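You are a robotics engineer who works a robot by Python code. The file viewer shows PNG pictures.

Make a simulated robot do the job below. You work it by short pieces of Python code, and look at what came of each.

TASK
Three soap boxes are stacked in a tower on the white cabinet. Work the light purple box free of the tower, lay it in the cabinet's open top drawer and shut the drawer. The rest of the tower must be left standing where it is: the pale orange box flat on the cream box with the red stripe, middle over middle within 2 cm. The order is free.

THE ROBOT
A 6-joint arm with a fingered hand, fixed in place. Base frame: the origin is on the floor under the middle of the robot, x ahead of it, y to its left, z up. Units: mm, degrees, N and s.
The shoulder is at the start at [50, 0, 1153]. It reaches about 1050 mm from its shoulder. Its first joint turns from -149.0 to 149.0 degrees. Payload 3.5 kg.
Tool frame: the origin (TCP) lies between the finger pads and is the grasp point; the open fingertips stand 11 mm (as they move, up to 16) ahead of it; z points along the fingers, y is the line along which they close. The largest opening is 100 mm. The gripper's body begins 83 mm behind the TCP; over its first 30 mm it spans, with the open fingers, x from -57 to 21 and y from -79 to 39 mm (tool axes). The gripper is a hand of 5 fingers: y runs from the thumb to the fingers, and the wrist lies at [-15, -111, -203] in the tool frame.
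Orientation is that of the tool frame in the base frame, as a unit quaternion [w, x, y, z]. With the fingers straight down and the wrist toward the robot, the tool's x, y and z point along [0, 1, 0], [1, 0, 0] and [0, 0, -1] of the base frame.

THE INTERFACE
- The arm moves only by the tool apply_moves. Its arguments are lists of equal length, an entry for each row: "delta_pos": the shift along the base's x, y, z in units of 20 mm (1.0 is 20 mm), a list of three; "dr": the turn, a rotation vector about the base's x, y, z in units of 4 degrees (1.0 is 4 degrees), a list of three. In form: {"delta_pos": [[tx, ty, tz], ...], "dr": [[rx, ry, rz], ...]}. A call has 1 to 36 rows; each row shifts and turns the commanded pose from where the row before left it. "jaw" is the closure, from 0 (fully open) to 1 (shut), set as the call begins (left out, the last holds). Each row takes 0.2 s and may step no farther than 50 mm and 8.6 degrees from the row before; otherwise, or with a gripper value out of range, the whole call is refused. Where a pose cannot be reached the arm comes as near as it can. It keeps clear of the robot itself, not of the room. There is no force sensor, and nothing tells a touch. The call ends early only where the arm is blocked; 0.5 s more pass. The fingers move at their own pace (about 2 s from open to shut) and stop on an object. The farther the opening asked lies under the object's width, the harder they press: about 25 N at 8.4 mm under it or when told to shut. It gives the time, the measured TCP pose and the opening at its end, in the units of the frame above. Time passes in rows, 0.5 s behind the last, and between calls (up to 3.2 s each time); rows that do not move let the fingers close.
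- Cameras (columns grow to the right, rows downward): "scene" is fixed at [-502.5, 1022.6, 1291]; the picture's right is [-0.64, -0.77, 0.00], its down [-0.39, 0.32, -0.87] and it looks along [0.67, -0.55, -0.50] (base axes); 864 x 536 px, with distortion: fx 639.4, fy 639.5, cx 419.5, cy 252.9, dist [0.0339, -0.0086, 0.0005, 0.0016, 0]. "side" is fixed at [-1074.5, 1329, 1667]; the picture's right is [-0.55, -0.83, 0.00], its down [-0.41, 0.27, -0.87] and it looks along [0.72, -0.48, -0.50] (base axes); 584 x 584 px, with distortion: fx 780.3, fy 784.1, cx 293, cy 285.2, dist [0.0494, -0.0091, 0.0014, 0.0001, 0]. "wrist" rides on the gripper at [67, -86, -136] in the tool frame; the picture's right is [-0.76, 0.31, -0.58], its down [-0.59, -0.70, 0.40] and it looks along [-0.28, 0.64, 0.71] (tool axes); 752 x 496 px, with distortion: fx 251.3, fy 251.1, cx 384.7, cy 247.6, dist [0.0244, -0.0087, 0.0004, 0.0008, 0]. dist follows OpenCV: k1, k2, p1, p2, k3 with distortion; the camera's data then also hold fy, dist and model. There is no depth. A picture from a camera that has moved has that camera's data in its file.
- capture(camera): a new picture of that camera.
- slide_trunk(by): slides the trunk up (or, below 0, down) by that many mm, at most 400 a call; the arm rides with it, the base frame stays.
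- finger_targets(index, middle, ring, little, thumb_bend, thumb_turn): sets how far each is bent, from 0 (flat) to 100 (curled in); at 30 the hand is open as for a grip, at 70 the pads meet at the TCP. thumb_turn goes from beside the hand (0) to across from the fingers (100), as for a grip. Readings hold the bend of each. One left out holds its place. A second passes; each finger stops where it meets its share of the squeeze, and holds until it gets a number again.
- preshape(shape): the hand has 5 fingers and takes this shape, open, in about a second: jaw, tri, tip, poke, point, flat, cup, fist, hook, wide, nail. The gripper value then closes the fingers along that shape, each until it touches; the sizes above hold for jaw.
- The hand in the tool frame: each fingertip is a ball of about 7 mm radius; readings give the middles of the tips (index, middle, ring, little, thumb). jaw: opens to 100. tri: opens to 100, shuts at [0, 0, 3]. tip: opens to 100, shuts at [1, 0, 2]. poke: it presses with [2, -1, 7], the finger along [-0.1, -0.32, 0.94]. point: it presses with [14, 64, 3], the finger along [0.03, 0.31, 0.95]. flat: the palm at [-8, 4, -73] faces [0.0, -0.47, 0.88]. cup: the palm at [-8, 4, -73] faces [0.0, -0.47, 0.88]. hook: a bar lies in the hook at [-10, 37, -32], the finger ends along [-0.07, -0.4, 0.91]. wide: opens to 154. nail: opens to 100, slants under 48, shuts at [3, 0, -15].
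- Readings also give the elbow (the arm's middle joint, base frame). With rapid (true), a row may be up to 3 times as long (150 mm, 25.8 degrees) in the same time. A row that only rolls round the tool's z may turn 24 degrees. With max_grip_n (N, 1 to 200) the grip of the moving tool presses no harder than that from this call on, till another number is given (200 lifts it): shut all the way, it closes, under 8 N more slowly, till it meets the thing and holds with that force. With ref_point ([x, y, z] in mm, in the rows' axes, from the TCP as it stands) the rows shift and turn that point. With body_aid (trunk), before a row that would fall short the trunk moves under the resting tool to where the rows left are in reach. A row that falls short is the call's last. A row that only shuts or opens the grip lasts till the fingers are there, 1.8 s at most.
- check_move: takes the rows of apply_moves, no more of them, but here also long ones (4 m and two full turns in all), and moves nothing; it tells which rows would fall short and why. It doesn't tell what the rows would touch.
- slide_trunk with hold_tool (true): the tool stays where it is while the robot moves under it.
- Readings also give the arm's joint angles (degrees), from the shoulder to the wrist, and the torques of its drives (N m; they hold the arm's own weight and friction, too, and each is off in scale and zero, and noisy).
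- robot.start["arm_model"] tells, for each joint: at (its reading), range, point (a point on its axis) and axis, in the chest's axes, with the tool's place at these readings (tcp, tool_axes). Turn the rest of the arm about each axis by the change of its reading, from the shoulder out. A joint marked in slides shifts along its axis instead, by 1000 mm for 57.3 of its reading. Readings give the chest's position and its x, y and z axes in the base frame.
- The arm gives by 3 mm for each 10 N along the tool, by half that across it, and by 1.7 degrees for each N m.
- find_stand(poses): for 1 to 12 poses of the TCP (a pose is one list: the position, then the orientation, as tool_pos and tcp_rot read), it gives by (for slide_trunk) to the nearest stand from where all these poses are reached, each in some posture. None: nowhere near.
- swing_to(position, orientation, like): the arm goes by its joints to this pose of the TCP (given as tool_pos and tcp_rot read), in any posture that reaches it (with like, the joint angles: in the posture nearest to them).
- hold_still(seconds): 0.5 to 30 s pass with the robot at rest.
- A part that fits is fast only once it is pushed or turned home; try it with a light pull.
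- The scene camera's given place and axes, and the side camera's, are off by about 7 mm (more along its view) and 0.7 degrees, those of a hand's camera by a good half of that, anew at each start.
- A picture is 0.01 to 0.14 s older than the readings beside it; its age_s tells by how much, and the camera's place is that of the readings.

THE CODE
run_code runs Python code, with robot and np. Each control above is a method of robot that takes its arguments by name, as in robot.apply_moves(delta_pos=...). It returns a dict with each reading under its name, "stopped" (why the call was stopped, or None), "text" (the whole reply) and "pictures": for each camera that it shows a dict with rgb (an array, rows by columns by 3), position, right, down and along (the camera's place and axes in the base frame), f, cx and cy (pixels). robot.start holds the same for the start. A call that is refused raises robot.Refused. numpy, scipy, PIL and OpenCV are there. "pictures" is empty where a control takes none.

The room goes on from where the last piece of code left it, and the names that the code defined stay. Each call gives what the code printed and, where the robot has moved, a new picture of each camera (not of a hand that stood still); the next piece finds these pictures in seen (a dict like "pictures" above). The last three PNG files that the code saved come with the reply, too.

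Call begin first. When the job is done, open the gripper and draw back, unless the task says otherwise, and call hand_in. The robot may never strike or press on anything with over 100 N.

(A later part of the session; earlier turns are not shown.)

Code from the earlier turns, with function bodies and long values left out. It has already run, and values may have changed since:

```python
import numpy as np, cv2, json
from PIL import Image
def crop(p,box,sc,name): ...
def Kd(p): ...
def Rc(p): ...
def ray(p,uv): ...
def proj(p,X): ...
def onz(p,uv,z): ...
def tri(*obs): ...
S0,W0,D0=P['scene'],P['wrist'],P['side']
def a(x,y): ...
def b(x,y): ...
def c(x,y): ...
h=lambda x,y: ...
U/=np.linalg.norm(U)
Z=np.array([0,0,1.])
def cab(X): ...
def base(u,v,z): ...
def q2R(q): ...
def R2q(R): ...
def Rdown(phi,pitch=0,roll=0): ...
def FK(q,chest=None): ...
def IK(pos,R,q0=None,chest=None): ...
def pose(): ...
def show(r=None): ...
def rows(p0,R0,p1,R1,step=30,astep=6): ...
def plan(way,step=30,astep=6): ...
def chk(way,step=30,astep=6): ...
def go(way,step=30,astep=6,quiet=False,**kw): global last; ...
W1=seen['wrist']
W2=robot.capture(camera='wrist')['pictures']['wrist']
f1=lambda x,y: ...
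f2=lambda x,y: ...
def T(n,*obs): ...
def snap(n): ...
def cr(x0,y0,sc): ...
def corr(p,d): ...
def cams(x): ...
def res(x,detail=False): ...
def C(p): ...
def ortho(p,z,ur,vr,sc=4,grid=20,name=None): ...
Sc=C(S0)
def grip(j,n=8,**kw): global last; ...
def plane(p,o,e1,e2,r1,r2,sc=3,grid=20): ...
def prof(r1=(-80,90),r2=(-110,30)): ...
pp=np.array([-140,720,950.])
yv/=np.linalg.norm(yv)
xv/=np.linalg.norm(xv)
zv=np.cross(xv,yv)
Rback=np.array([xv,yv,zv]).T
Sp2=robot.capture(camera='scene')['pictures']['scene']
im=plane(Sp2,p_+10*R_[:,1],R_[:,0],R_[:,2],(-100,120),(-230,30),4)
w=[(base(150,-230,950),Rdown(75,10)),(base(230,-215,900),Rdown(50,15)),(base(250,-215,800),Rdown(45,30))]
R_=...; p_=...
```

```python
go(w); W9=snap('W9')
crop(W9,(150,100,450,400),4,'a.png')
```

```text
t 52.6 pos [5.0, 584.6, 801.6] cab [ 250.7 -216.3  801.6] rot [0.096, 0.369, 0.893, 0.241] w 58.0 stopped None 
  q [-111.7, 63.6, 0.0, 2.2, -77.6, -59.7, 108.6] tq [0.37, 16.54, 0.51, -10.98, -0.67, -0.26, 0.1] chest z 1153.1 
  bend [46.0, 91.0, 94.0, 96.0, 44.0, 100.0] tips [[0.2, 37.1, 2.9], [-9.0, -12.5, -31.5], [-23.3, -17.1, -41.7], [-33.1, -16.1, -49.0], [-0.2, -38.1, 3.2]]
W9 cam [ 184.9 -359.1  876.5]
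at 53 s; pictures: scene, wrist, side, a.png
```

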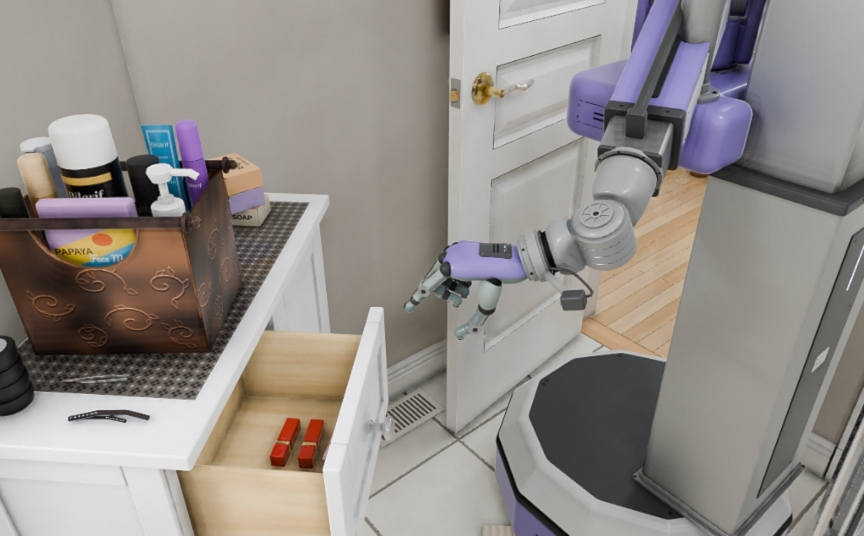

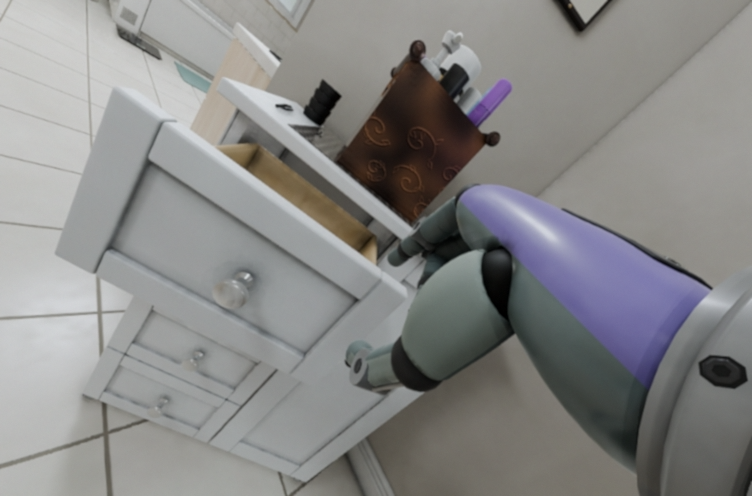

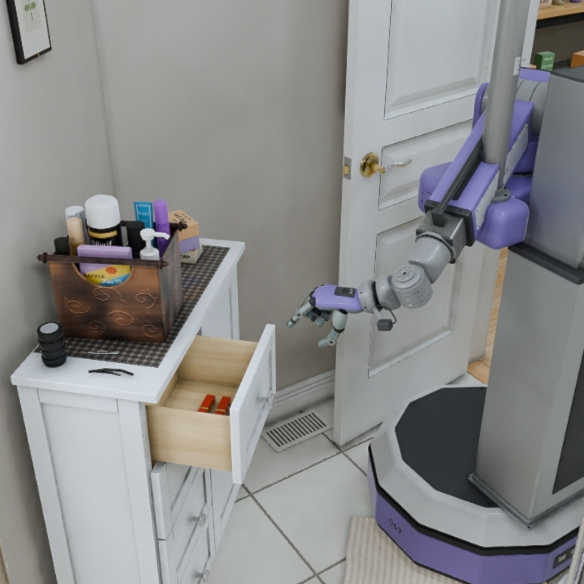

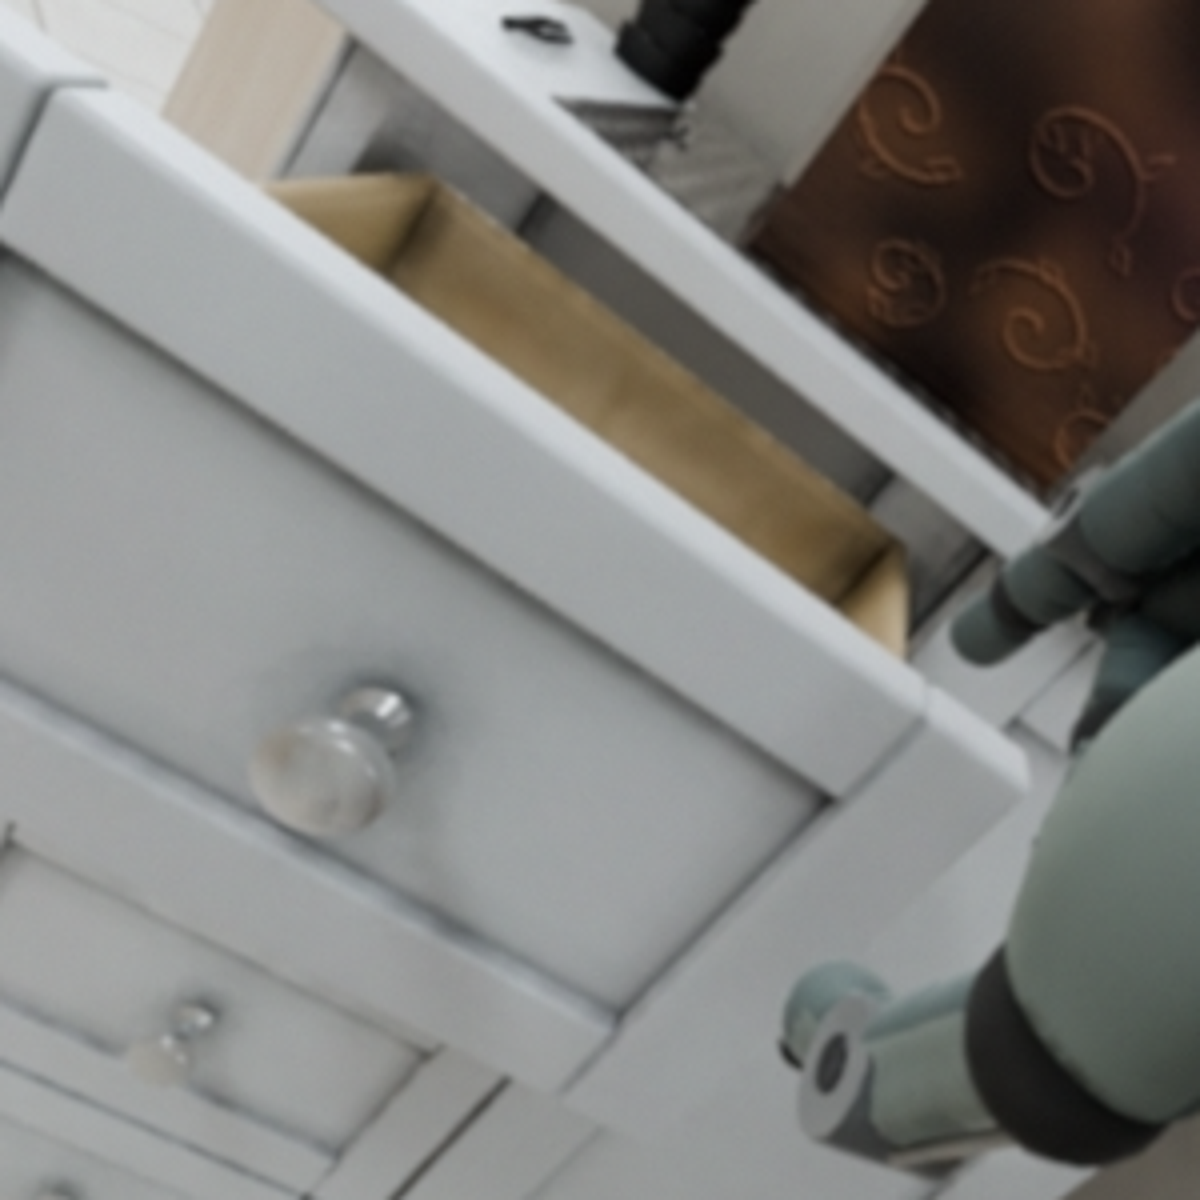

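```python
i1=plane(W9,base(0,7,0),U,-Z,(0,340),(-820,-730),3,10)
i2=plane(W9,base(0,77,0),U,-Z,(0,340),(-780,-690),3,10)
i3=plane(W9,base(0,-139,0),U,-Z,(0,340),(-790,-590),3,10)
Image.fromarray(np.vstack([i1,i2,i3])).save('a.png')
```

```text
at 53 s; pictures: a.png
```

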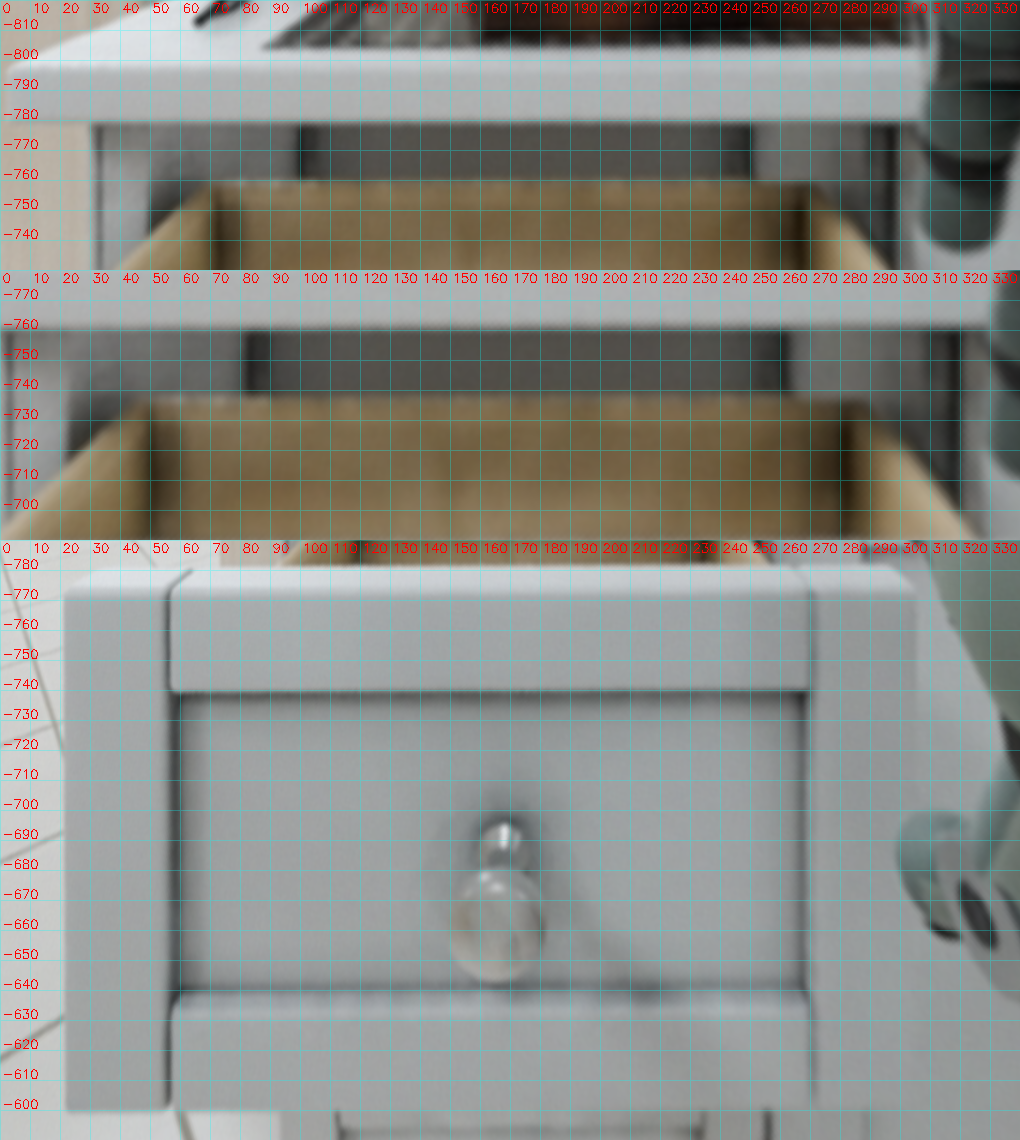

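```python
last=robot.preshape(shape='poke'); last=robot.hold_still(seconds=1.5); show()
BODY=[(41,-72),(41,-80),(36,-86),(20,-100),(5,-111),(-30,-129),(-30,-140),(-31,-153),(-38,-163),(-48,-176),(-52,-190),(-62,-205),(-72,-230),(-95,-248),(-140,-240),(-160,-205),(-145,-170),(-118,-150),(-112,-141),(-96,-133),(-90,-124),(-80,-113),(-68,-108),(-60,-100),(-45,-90),(-51,-62),(-56,-50)]
PINCH=[(-56,-50),(-56,-15),(-46,5),(-41,13),(-33,11),(33,11),(48,11),(48,-32),(41,-72)]
POKE=[(-56,-50),(-55,-20),(-8,-10),(-7,3),(0,8),(8,3),(40,-28),(41,-72)]
def dens(P,closed=False,st=1.5):
    P=np.array(P,float); 
    if closed: P=np.vstack([P,P[:1]])
    return np.vstack([np.linspace(p,q,max(2,int(np.linalg.norm(q-p)/st))) for p,q in zip(P[:-1],P[1:])])
def rectd(X,v0,v1,z0,z1):
    dx=np.maximum(v0-X[:,0],X[:,0]-v1);dz=np.maximum(z0-X[:,1],X[:,1]-z1)
    return float(np.min(np.where((dx<0)&(dz<0),np.maximum(dx,dz),np.hypot(np.maximum(dx,0),np.maximum(dz,0)))))
ENV=dict(top=(7,300,779,800),front=(-139,-120,600,773),fwall=(-120,-111,600,738),bwall=(77,86,600,738),floor=(-120,86,590,616),lips=(-100,-7,600,637),basket=(35,300,800,1050))
def tf2(P,v,z,th):
    t=np.radians(th);P=np.array(P,float)
    return np.c_[v+P[:,0]*np.cos(t)+P[:,1]*np.sin(t), z-(P[:,1]*np.cos(t)-P[:,0]*np.sin(t))]
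def clear(v,z,th,fing,box=None):
    X=tf2(np.vstack([dens(BODY),dens(fing)]),v,z,th); o={k:round(rectd(X,*r)) for k,r in ENV.items()}
    if box is not None:
        B=tf2(dens(box,True),v,z,th); o.update({'B'+k:round(rectd(B,*r)) for k,r in ENV.items() if k!='basket'})
    return o
for th in (0,-4,-7,-10):
    for v in (8,0,-28): print(th,v,clear(v,626,th,POKE))
```

```text
t 56.2 pos [4.9, 584.6, 801.9] cab [ 250.7 -216.4  801.9] rot [0.096, 0.369, 0.893, 0.238] w 0.0 stopped None 
  q [-111.7, 63.8, 0.0, 2.2, -77.3, -59.6, 108.3] tq [0.29, 16.09, 0.73, -11.39, -0.72, -0.14, 0.15] chest z 1153.1 
  bend [72.0, 91.0, 94.0, 96.0, 100.0, 100.0] tips [[3.5, 2.2, 0.3], [-9.0, -12.4, -32.6], [-23.7, -16.6, -40.5], [-34.6, -15.7, -48.7], [7.5, -3.2, -39.6]]
0 8 {'top': 30, 'front': 8, 'fwall': 29, 'bwall': 28, 'floor': 2, 'lips': 1, 'basket': 62}
0 0 {'top': 38, 'front': 3, 'fwall': 24, 'bwall': 36, 'floor': 2, 'lips': -1, 'basket': 69}
0 -28 {'top': 52, 'front': -9, 'fwall': 3, 'bwall': 64, 'floor': 2, 'lips': -18, 'basket': 85}
-4 8 {'top': 19, 'front': 22, 'fwall': 40, 'bwall': 23, 'floor': 2, 'lips': 2, 'basket': 51}
-4 0 {'top': 27, 'front': 16, 'fwall': 35, 'bwall': 31, 'floor': 2, 'lips': 0, 'basket': 58}
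-4 -28 {'top': 48, 'front': -2, 'fwall': 13, 'bwall': 59, 'floor': 2, 'lips': -18, 'basket': 81}
-7 8 {'top': 11, 'front': 32, 'fwall': 48, 'bwall': 19, 'floor': 2, 'lips': 3, 'basket': 43}
-7 0 {'top': 19, 'front': 26, 'fwall': 43, 'bwall': 27, 'floor': 2, 'lips': 0, 'basket': 51}
-7 -28 {'top': 45, 'front': 4, 'fwall': 20, 'bwall': 55, 'floor': 2, 'lips': -18, 'basket': 77}
-10 8 {'top': 3, 'front': 42, 'fwall': 57, 'bwall': 15, 'floor': 2, 'lips': 4, 'basket': 36}
-10 0 {'top': 11, 'front': 36, 'fwall': 51, 'bwall': 23, 'floor': 2, 'lips': 0, 'basket': 43}
-10 -28 {'top': 39, 'front': 13, 'fwall': 27, 'bwall': 51, 'floor': 2, 'lips': -18, 'basket': 69}
at 56 s; pictures: scene, wrist, side
```

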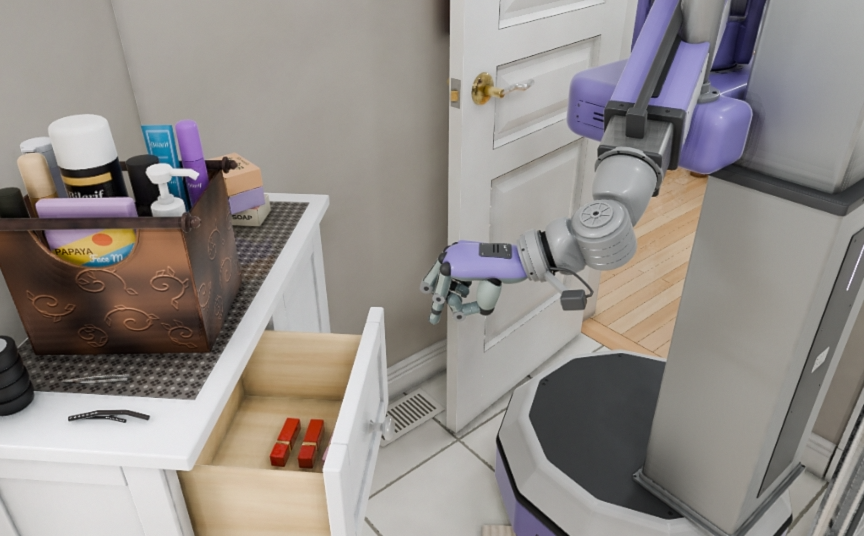

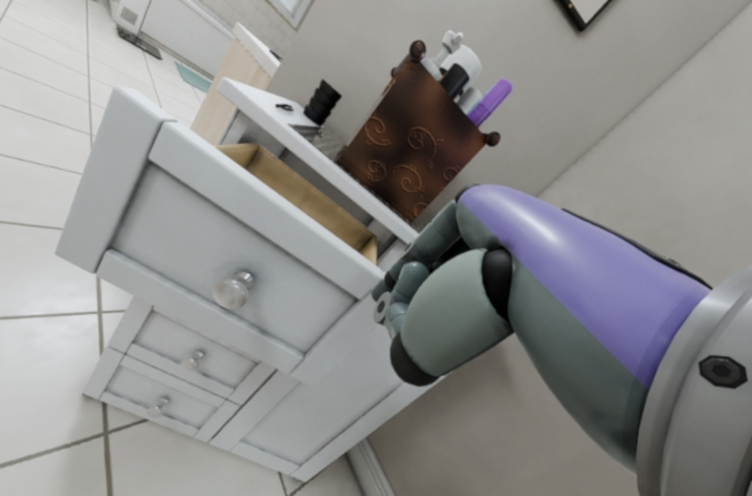

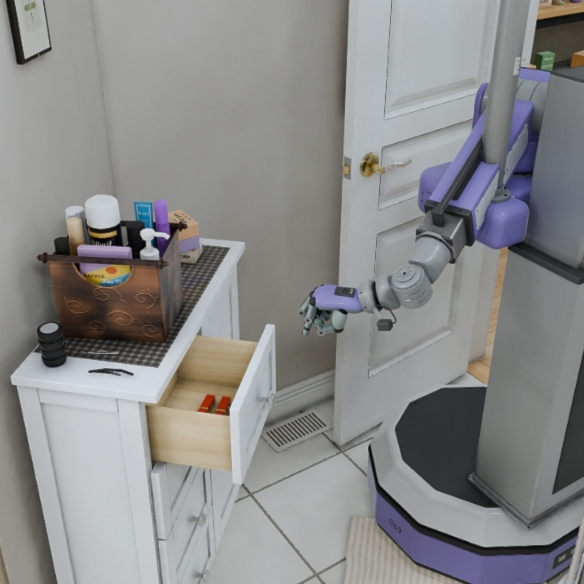

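```python
w=[(base(235,-200,870),Rdown(45,15)),(base(200,-90,860),Rdown(45,-5))]
chk(w); go(w)
last=robot.finger_targets(index=68,middle=68,ring=68); last=robot.hold_still(seconds=1.5); show()
Image.fromarray(prof((-170,90),(-200,30))).save('a.png')
W10=snap('W10')
```

```text
7 rows: every row is in reach
fingertips at the last pose, as now bent (base frame): [[59.0, 713.0, 858.0], [60.0, 697.0, 892.0], [67.0, 683.0, 901.0], [76.0, 677.0, 909.0], [55.0, 715.0, 898.0]]
t 58.0 pos [59.7, 709.2, 858.4] cab [200.4 -89.9 858.4] rot [-0.014, 0.385, 0.922, -0.044] w 0.0 stopped None 
  q [-94.1, 82.8, 0.0, 9.1, -26.7, -63.8, 57.1] tq [0.61, 20.8, 0.85, -3.7, -0.46, 0.44, 0.11] chest z 1153.1 
  bend [72.0, 91.0, 94.0, 96.0, 100.0, 100.0] tips [[3.5, 2.2, 0.3], [-9.0, -12.4, -32.6], [-23.7, -16.6, -40.5], [-34.6, -15.7, -48.7], [7.5, -3.2, -39.6]]
t 60.8 pos [59.7, 708.9, 858.1] cab [200.6 -90.1 858.1] rot [-0.014, 0.385, 0.922, -0.043] w 28.4 stopped None 
  q [-94.1, 82.8, 0.0, 9.1, -26.9, -63.6, 57.3] tq [0.96, 22.15, 0.64, -3.98, -0.35, 0.37, 0.11] chest z 1153.1 
  bend [68.0, 68.0, 71.0, 96.0, 100.0, 100.0] tips [[6.1, 8.0, 3.3], [-11.3, 8.8, 4.4], [-27.1, 7.3, -1.7], [-34.6, -15.7, -48.7], [5.8, -3.1, -39.6]]
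W10 cam [ 131.7 -163.8 1000. ]
at 61 s; pictures: scene, wrist, side, a.png
```

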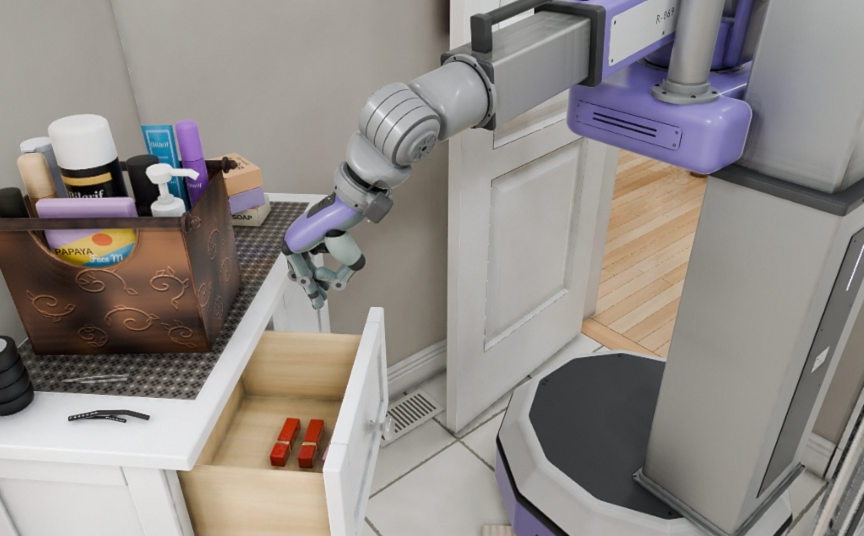

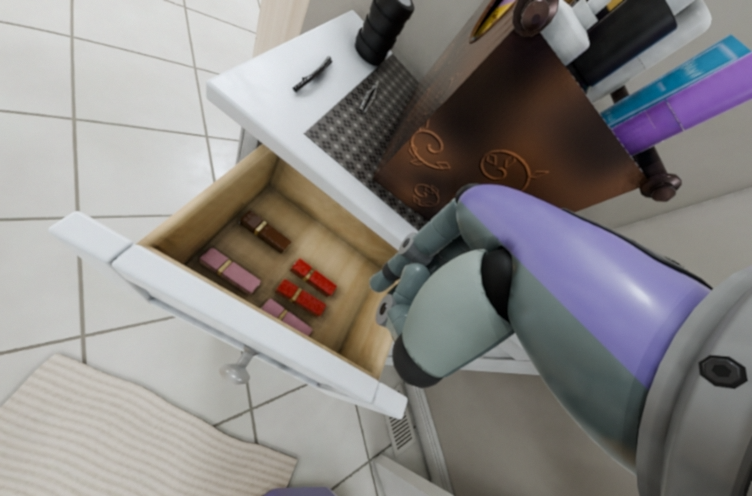

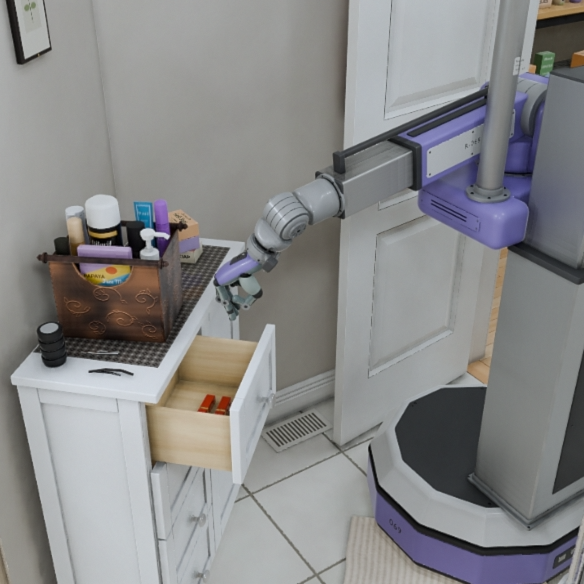

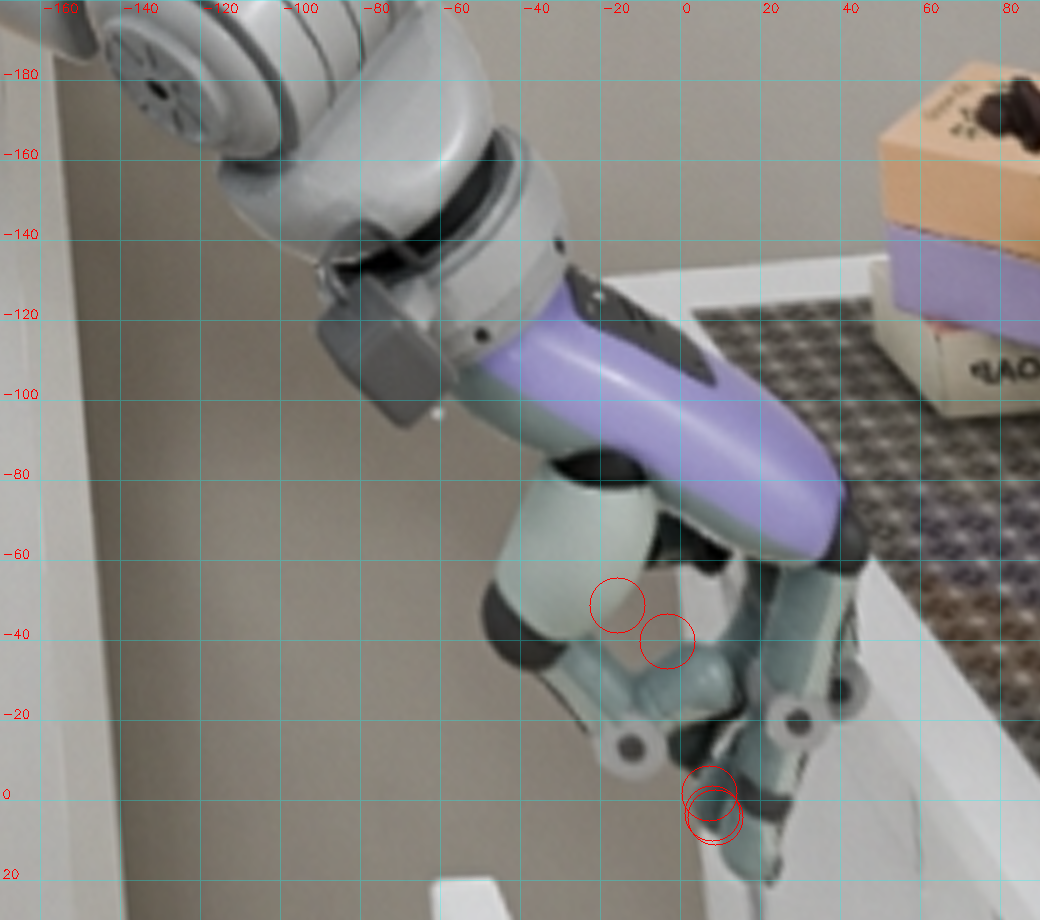

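```python
PUSH=[(-56,-50),(-50,-36),(-28,-16),(-15,-14),(0,-4),(0,6),(6,13),(14,12),(48,-28),(41,-72)]
path=[(-90,860,-5),(-55,790,-5),(-52,720,-5),(-25,675,-6),(-3,650,-5)]
for (v0,z0,t0),(v1,z1,t1) in zip(path[:-1],path[1:]):
    cs=[clear(v0+(v1-v0)*k,z0+(z1-z0)*k,t0+(t1-t0)*k,PUSH) for k in np.linspace(0,1,8)]
    print({k:min(c_[k] for c_ in cs) for k in cs[0]})
w=[(base(184,v,z),Rdown(45,t)) for v,z,t in path[1:]]
chk(w,step=15)
go(w[:2],step=15); W11=snap('W11')
crop(W11,(150,120,450,400),4,'a.png')
```

```text
{'top': 18, 'front': 52, 'fwall': 72, 'bwall': 111, 'floor': 161, 'lips': 140, 'basket': 40}
{'top': 10, 'front': 17, 'fwall': 24, 'bwall': 79, 'floor': 91, 'lips': 70, 'basket': 39}
{'top': 1, 'front': 17, 'fwall': 22, 'bwall': 51, 'floor': 45, 'lips': 24, 'basket': 35}
{'top': 6, 'front': 32, 'fwall': 36, 'bwall': 30, 'floor': 21, 'lips': 6, 'basket': 41}
18 rows: every row is in reach
fingertips at the last pose, as now bent (base frame): [[112.0, 793.0, 647.0], [124.0, 781.0, 646.0], [136.0, 770.0, 650.0], [127.0, 749.0, 701.0], [106.0, 787.0, 690.0]]
t 64.0 pos [75.6, 747.9, 720.1] cab [184.  -51.4 720.1] rot [-0.019, 0.38, 0.924, -0.038] w 28.3 stopped None 
  q [-92.4, 71.8, 0.0, 12.8, -29.2, -52.2, 61.4] tq [1.06, 23.11, 0.26, -7.46, -0.35, 0.35, 0.1] chest z 1153.1 
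  bend [68.0, 68.0, 68.0, 96.0, 100.0, 100.0] tips [[6.1, 8.0, 3.3], [-11.3, 8.8, 4.4], [-27.2, 9.9, -0.4], [-34.6, -15.7, -48.7], [5.8, -3.1, -39.6]]
W11 cam [ 117.5 -125.4  862.3]
at 65 s; pictures: scene, wrist, side, a.png
```

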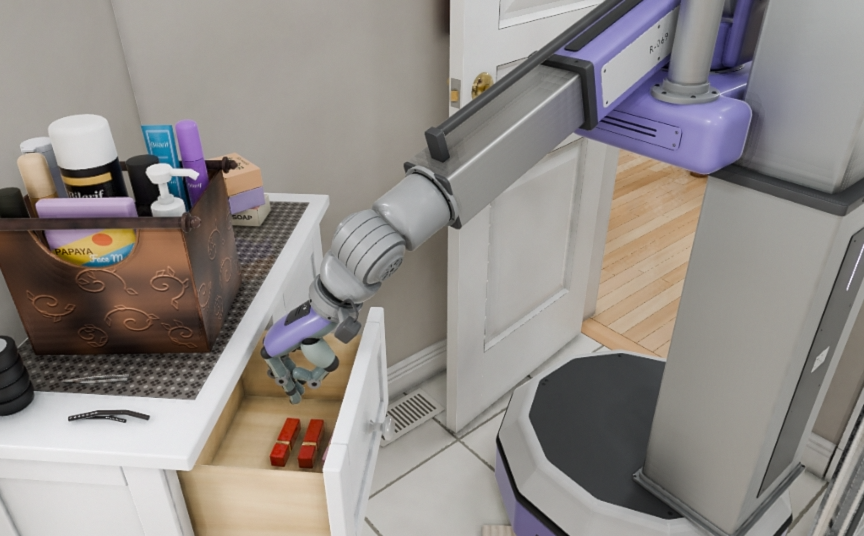

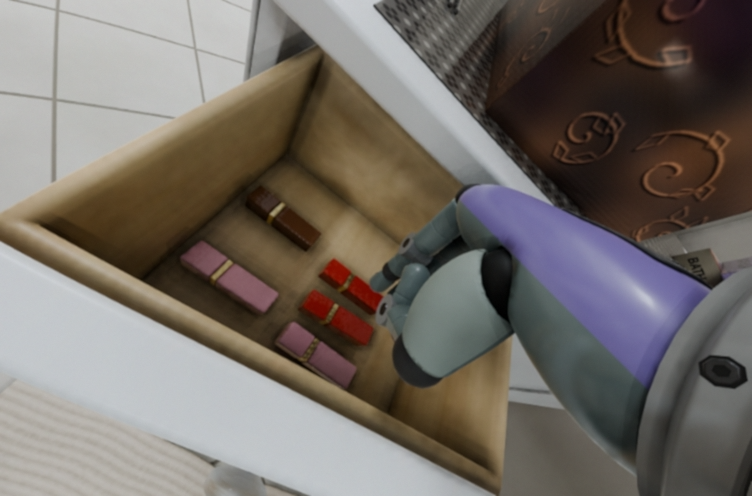

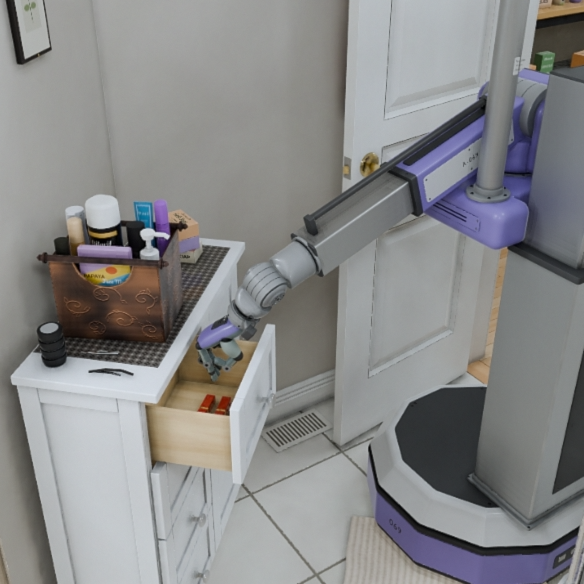

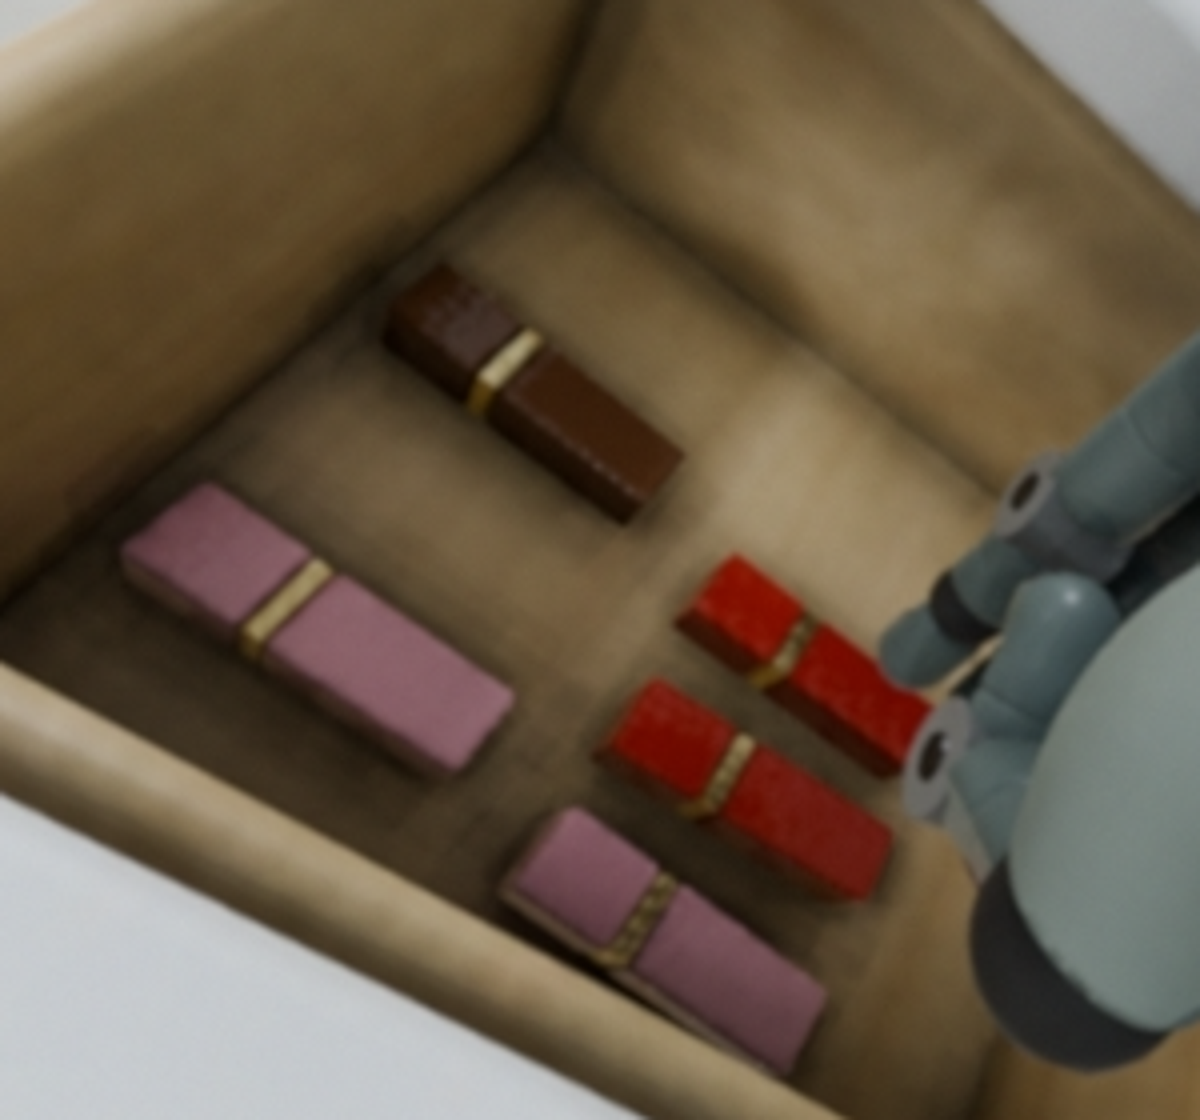

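```python
g11=cr(150,120,4); g2=cr(150,80,4)
def TC(n,*obs):
    X,e=tri(*[(C(p),uv) for p,uv in obs]); print(n,'cab',cab(X),e); return X
TC('red1 top back -u',(W11,g11(735,552)),(W2,g2(738,410)),(W1,cr(150,130,4)(587,566)))
TC('red1 band',(W11,g11(792,643)),(W2,g2(772,467)),(S0,h(567,886)))
TC('red2 band',(W11,g11(730,770)),(W2,g2(724,533)),(S0,h(619,888)))
TC('red1 bottom front -u',(W11,g11(676,623)),(S0,h(545,931)))
TC('red2 bottom front -u',(W11,g11(594,757)),(S0,h(626,936)))
TC('floor corner',(W11,g11(550,135)),(W2,g2(640,115)),(W0,h(243,208)))
crop(S0,(255,405,345,480),12,'b.png')
def pathclear(path,F,box=None):
    for (v0,z0,t0),(v1,z1,t1) in zip(path[:-1],path[1:]):
        cs=[clear(v0+(v1-v0)*k,z0+(z1-z0)*k,t0+(t1-t0)*k,F,box) for k in np.linspace(0,1,8)]
        print((v1,z1,t1),{k:min(c_[k] for c_ in cs) for k in cs[0]})
pathclear([(-52,720,-5),(-50,690,-5),(-30,660,-5),(-10,651,-5),(-2,648,-5),(-2,630,-5),(-20,630,-9),(-36,630,-13)],PUSH)
ortho(W11,633,(100,300),(-120,90),name='a.png');
```

```text
red1 top back -u cab [156.9  -4.2 633.2] [1.9, 1.1, 1.7]
red1 band cab [181.2 -14.6 631.5] [1.5, 1.1, 0.5]
red2 band cab [182.6 -50.  631.9] [1.2, 0.8, 0.4]
red1 bottom front -u cab [155.9 -12.1 613.5] [6.9, 6.9]
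red2 bottom front -u cab [155.8 -60.  618. ] [0.8, 0.8]
floor corner cab [ 51.9  73.3 617.6] [2.3, 1.1, 1.5]
(-50, 690, -5) {'top': 10, 'front': 17, 'fwall': 11, 'bwall': 77, 'floor': 61, 'lips': 40, 'basket': 39}
(-30, 660, -5) {'top': 15, 'front': 19, 'fwall': 11, 'bwall': 57, 'floor': 31, 'lips': 10, 'basket': 50}
(-10, 651, -5) {'top': 16, 'front': 20, 'fwall': 30, 'bwall': 37, 'floor': 22, 'lips': 2, 'basket': 49}
(-2, 648, -5) {'top': 15, 'front': 30, 'fwall': 45, 'bwall': 29, 'floor': 19, 'lips': 2, 'basket': 47}
(-2, 630, -5) {'top': 15, 'front': 20, 'fwall': 38, 'bwall': 29, 'floor': 1, 'lips': 1, 'basket': 47}
(-20, 630, -9) {'top': 27, 'front': 18, 'fwall': 34, 'bwall': 29, 'floor': 0, 'lips': -13, 'basket': 57}
(-36, 630, -13) {'top': 34, 'front': 18, 'fwall': 30, 'bwall': 44, 'floor': -1, 'lips': -18, 'basket': 63}
at 65 s; pictures: b.png, a.png
```

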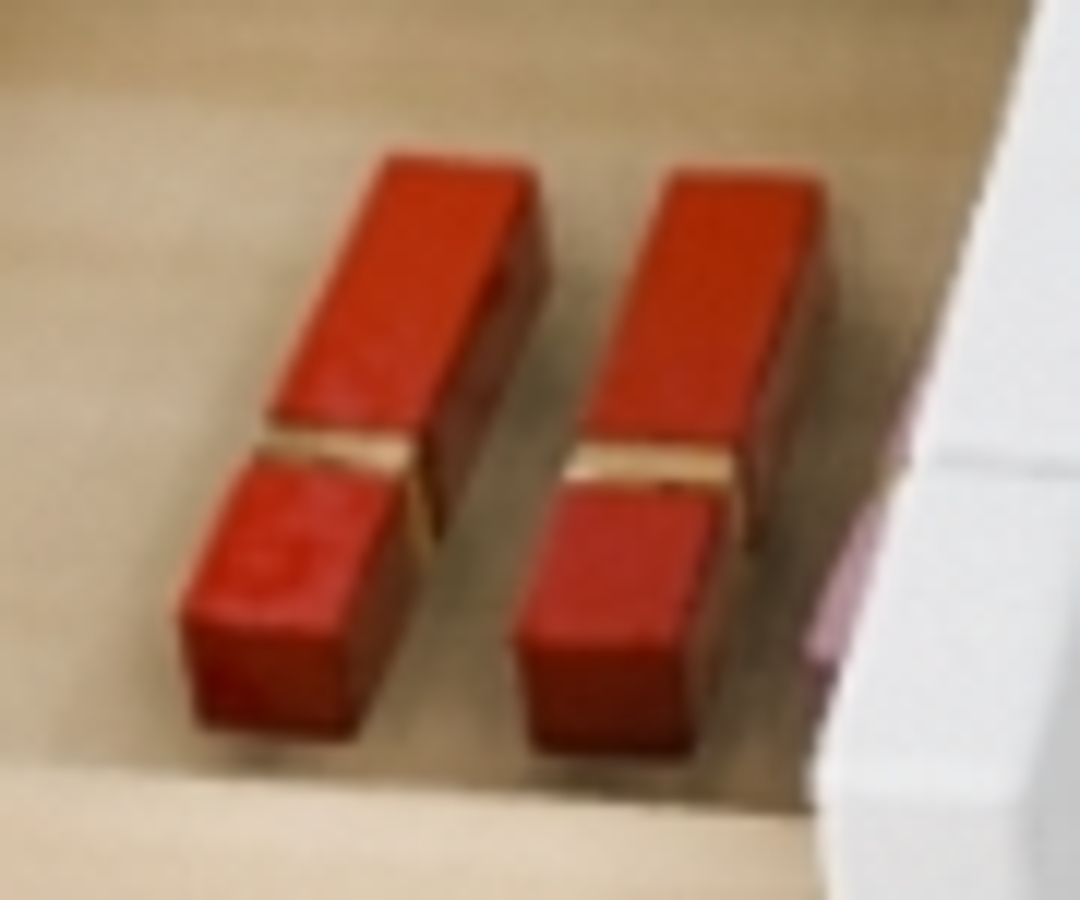

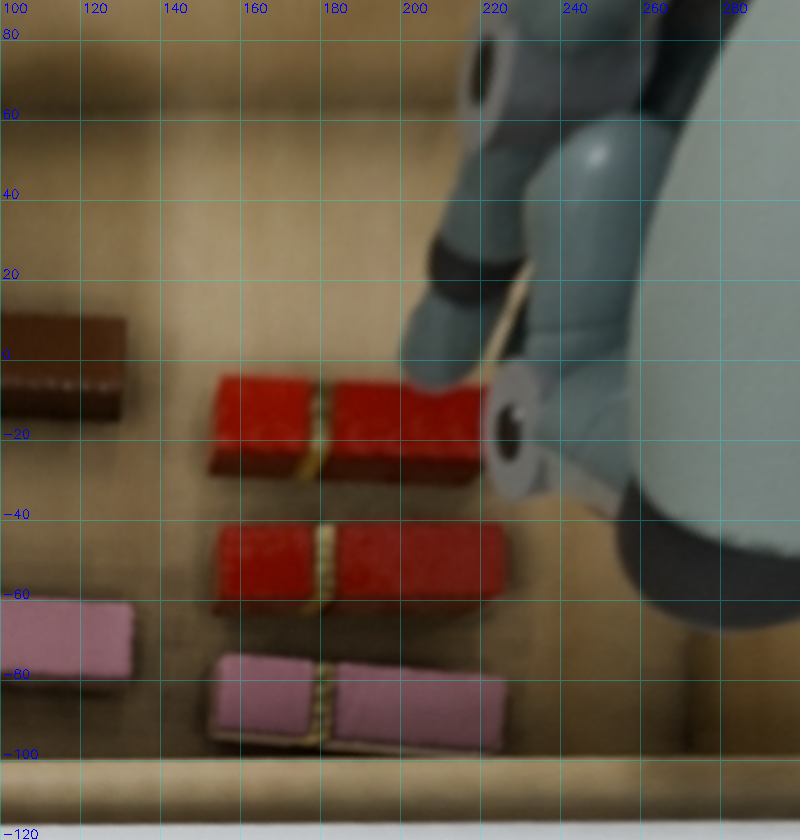

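```python
ENV['floor']=(-120,86,590,613); ENV['lips']=(-100,-5,600,633)
w=[(base(186,v,z),Rdown(45,t)) for v,z,t in [(-50,692,-5),(-30,661,-5),(-10,652,-5),(1,649,-5)]]
go(w,step=8)
go([(base(186,1,630),Rdown(45,-5))],step=5)
W12=snap('W12')
crop(W12,(250,180,450,400),5,'a.png')
crop(robot.capture(camera='scene')['pictures']['scene'],(200,330,400,500),5,'b.png')
```

```text
t 67.7 pos [113.4, 783.7, 649.7] cab [185.    0.7 649.7] rot [-0.014, 0.383, 0.923, -0.042] w 28.3 stopped None 
  q [-89.3, 67.7, 0.0, 16.2, -30.3, -47.9, 61.1] tq [0.72, 24.05, 0.74, -9.86, -0.42, 0.41, 0.18] chest z 1153.1 
  bend [68.0, 68.0, 68.0, 96.0, 100.0, 100.0] tips [[6.1, 8.0, 3.3], [-11.3, 8.8, 4.4], [-27.2, 9.9, -0.4], [-34.6, -15.7, -48.7], [5.8, -3.1, -39.6]]
t 68.9 pos [113.9, 784.1, 630.0] cab [185.1   1.3 630. ] rot [-0.018, 0.384, 0.922, -0.04] w 28.3 stopped None 
  q [-89.2, 66.3, 0.0, 16.6, -30.7, -46.3, 62.0] tq [0.46, 24.6, 0.78, -10.77, -0.23, 0.31, 0.08] chest z 1153.1 
  bend [68.0, 68.0, 68.0, 96.0, 100.0, 100.0] tips [[6.1, 8.0, 3.3], [-11.3, 8.8, 4.4], [-27.2, 9.9, -0.4], [-34.6, -15.7, -48.7], [5.8, -3.1, -39.6]]
W12 cam [119.6 -72.8 772.2]
at 69 s; pictures: scene, wrist, side, a.png, b.png
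```

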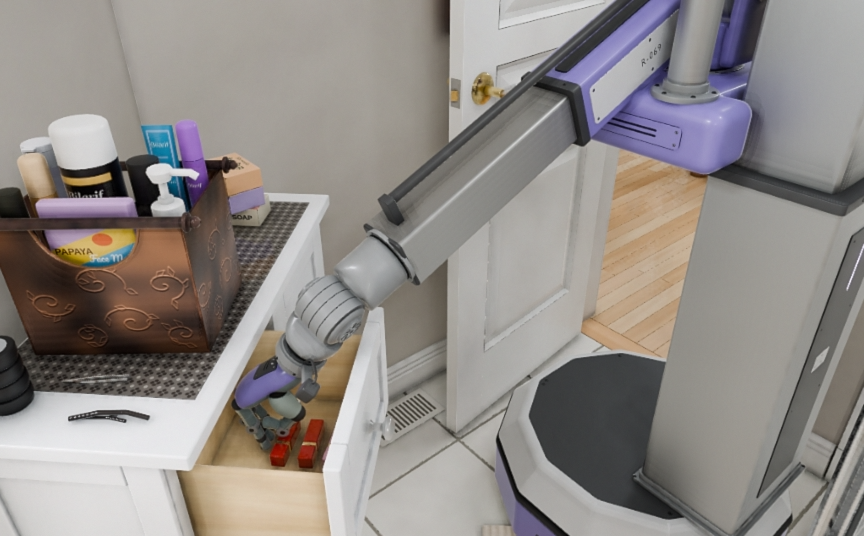

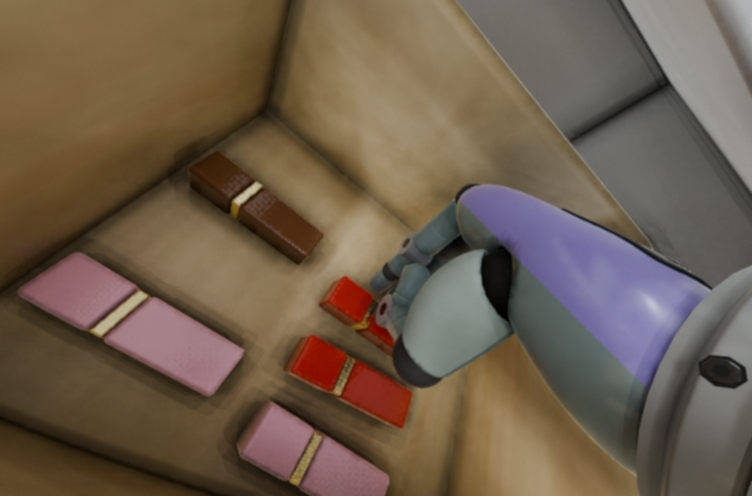

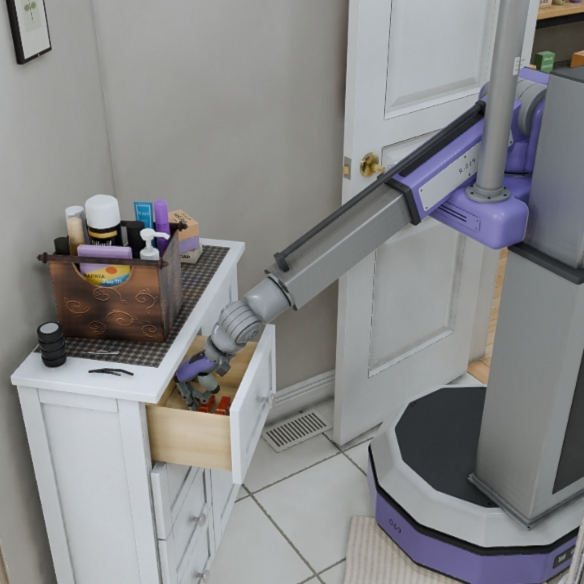

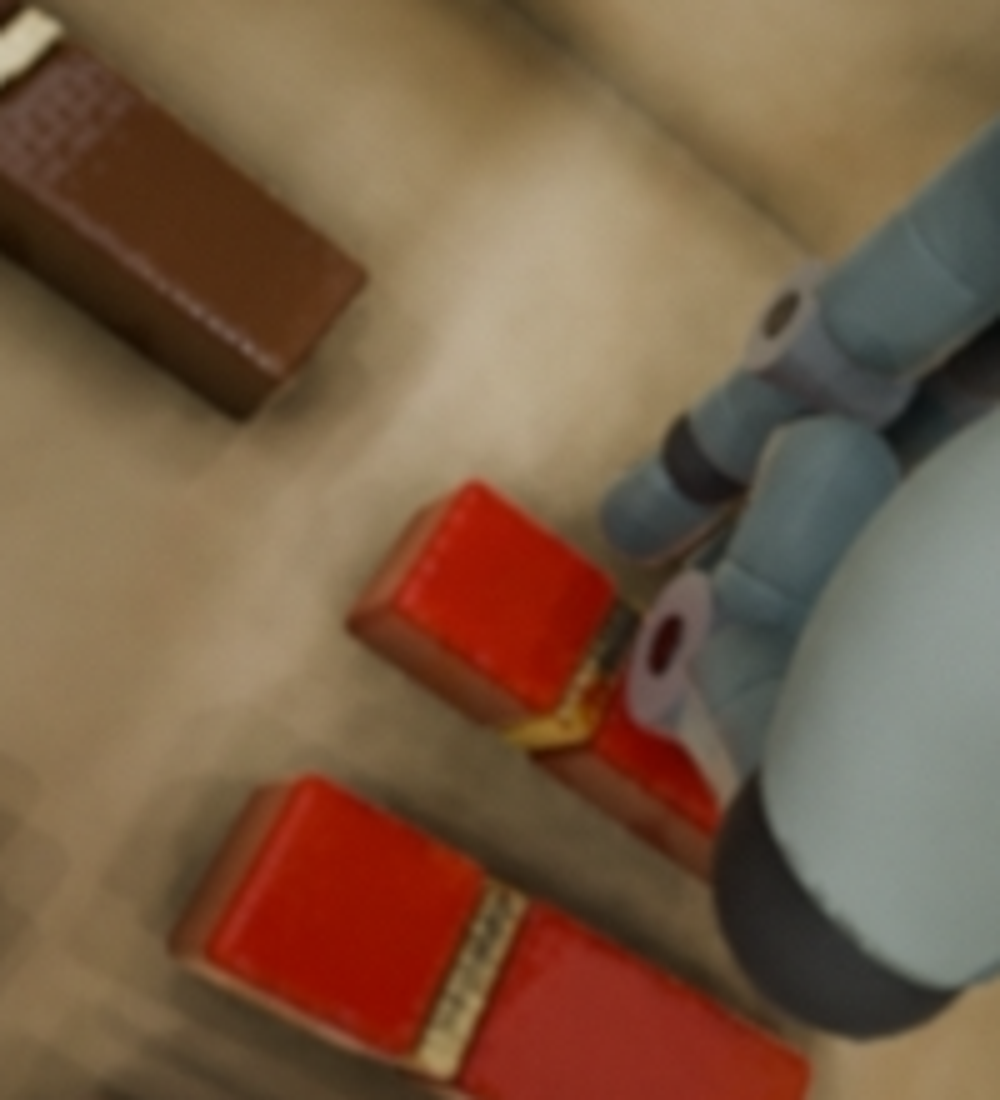

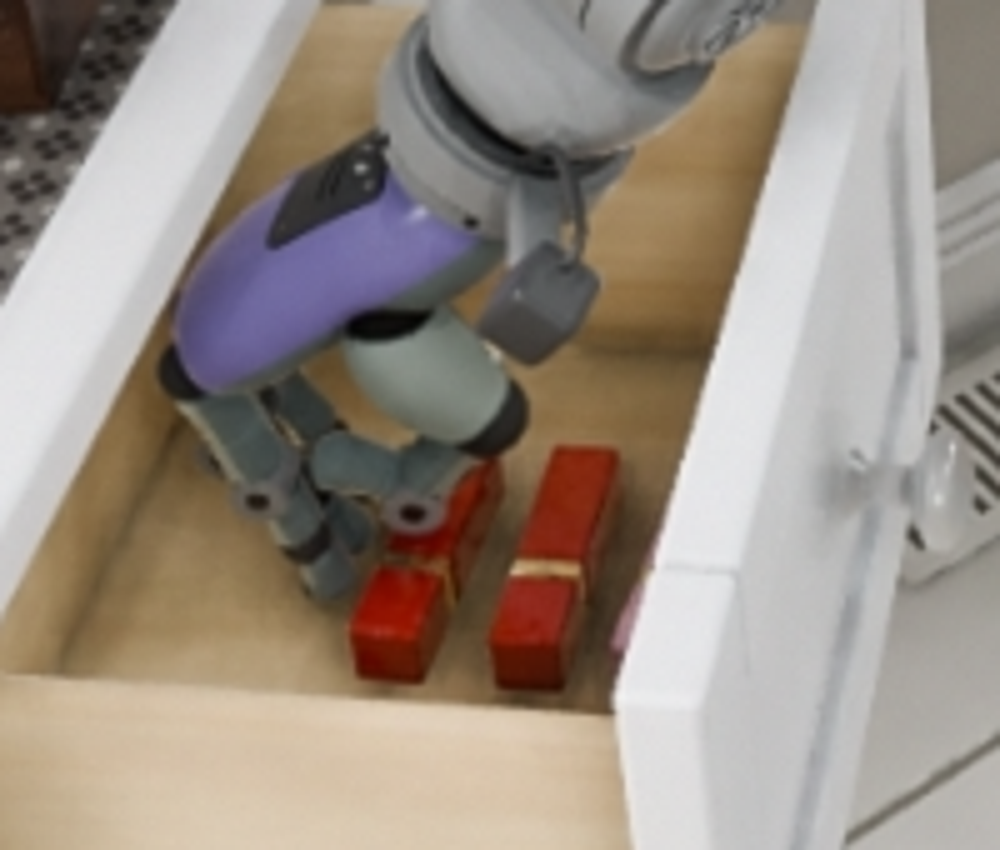

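```python
go([(base(186,-2,629),Rdown(45,-5)),(base(186,-21,629.5),Rdown(45,-9))],step=2.5)
W13=snap('W13')
ortho(W13,632.5,(100,300),(-120,90),name='a.png')
crop(robot.capture(camera='scene')['pictures']['scene'],(200,330,400,500),5,'b.png')
```

```text
t 71.8 pos [98.8, 766.3, 628.8] cab [187.2 -21.9 628.8] rot [-0.029, 0.381, 0.921, -0.073] w 28.3 stopped None 
  q [-89.6, 66.5, 0.0, 16.2, -25.9, -48.6, 58.6] tq [0.32, 24.22, 0.76, -10.74, -0.2, 0.32, 0.17] chest z 1153.1 
  bend [68.0, 68.0, 68.0, 96.0, 100.0, 100.0] tips [[6.1, 8.0, 3.3], [-11.3, 8.8, 4.4], [-27.2, 9.9, -0.4], [-34.6, -15.7, -48.7], [5.8, -3.1, -39.6]]
W13 cam [119.9 -85.2 776.5]
at 72 s; pictures: scene, wrist, side, a.png, b.png
```

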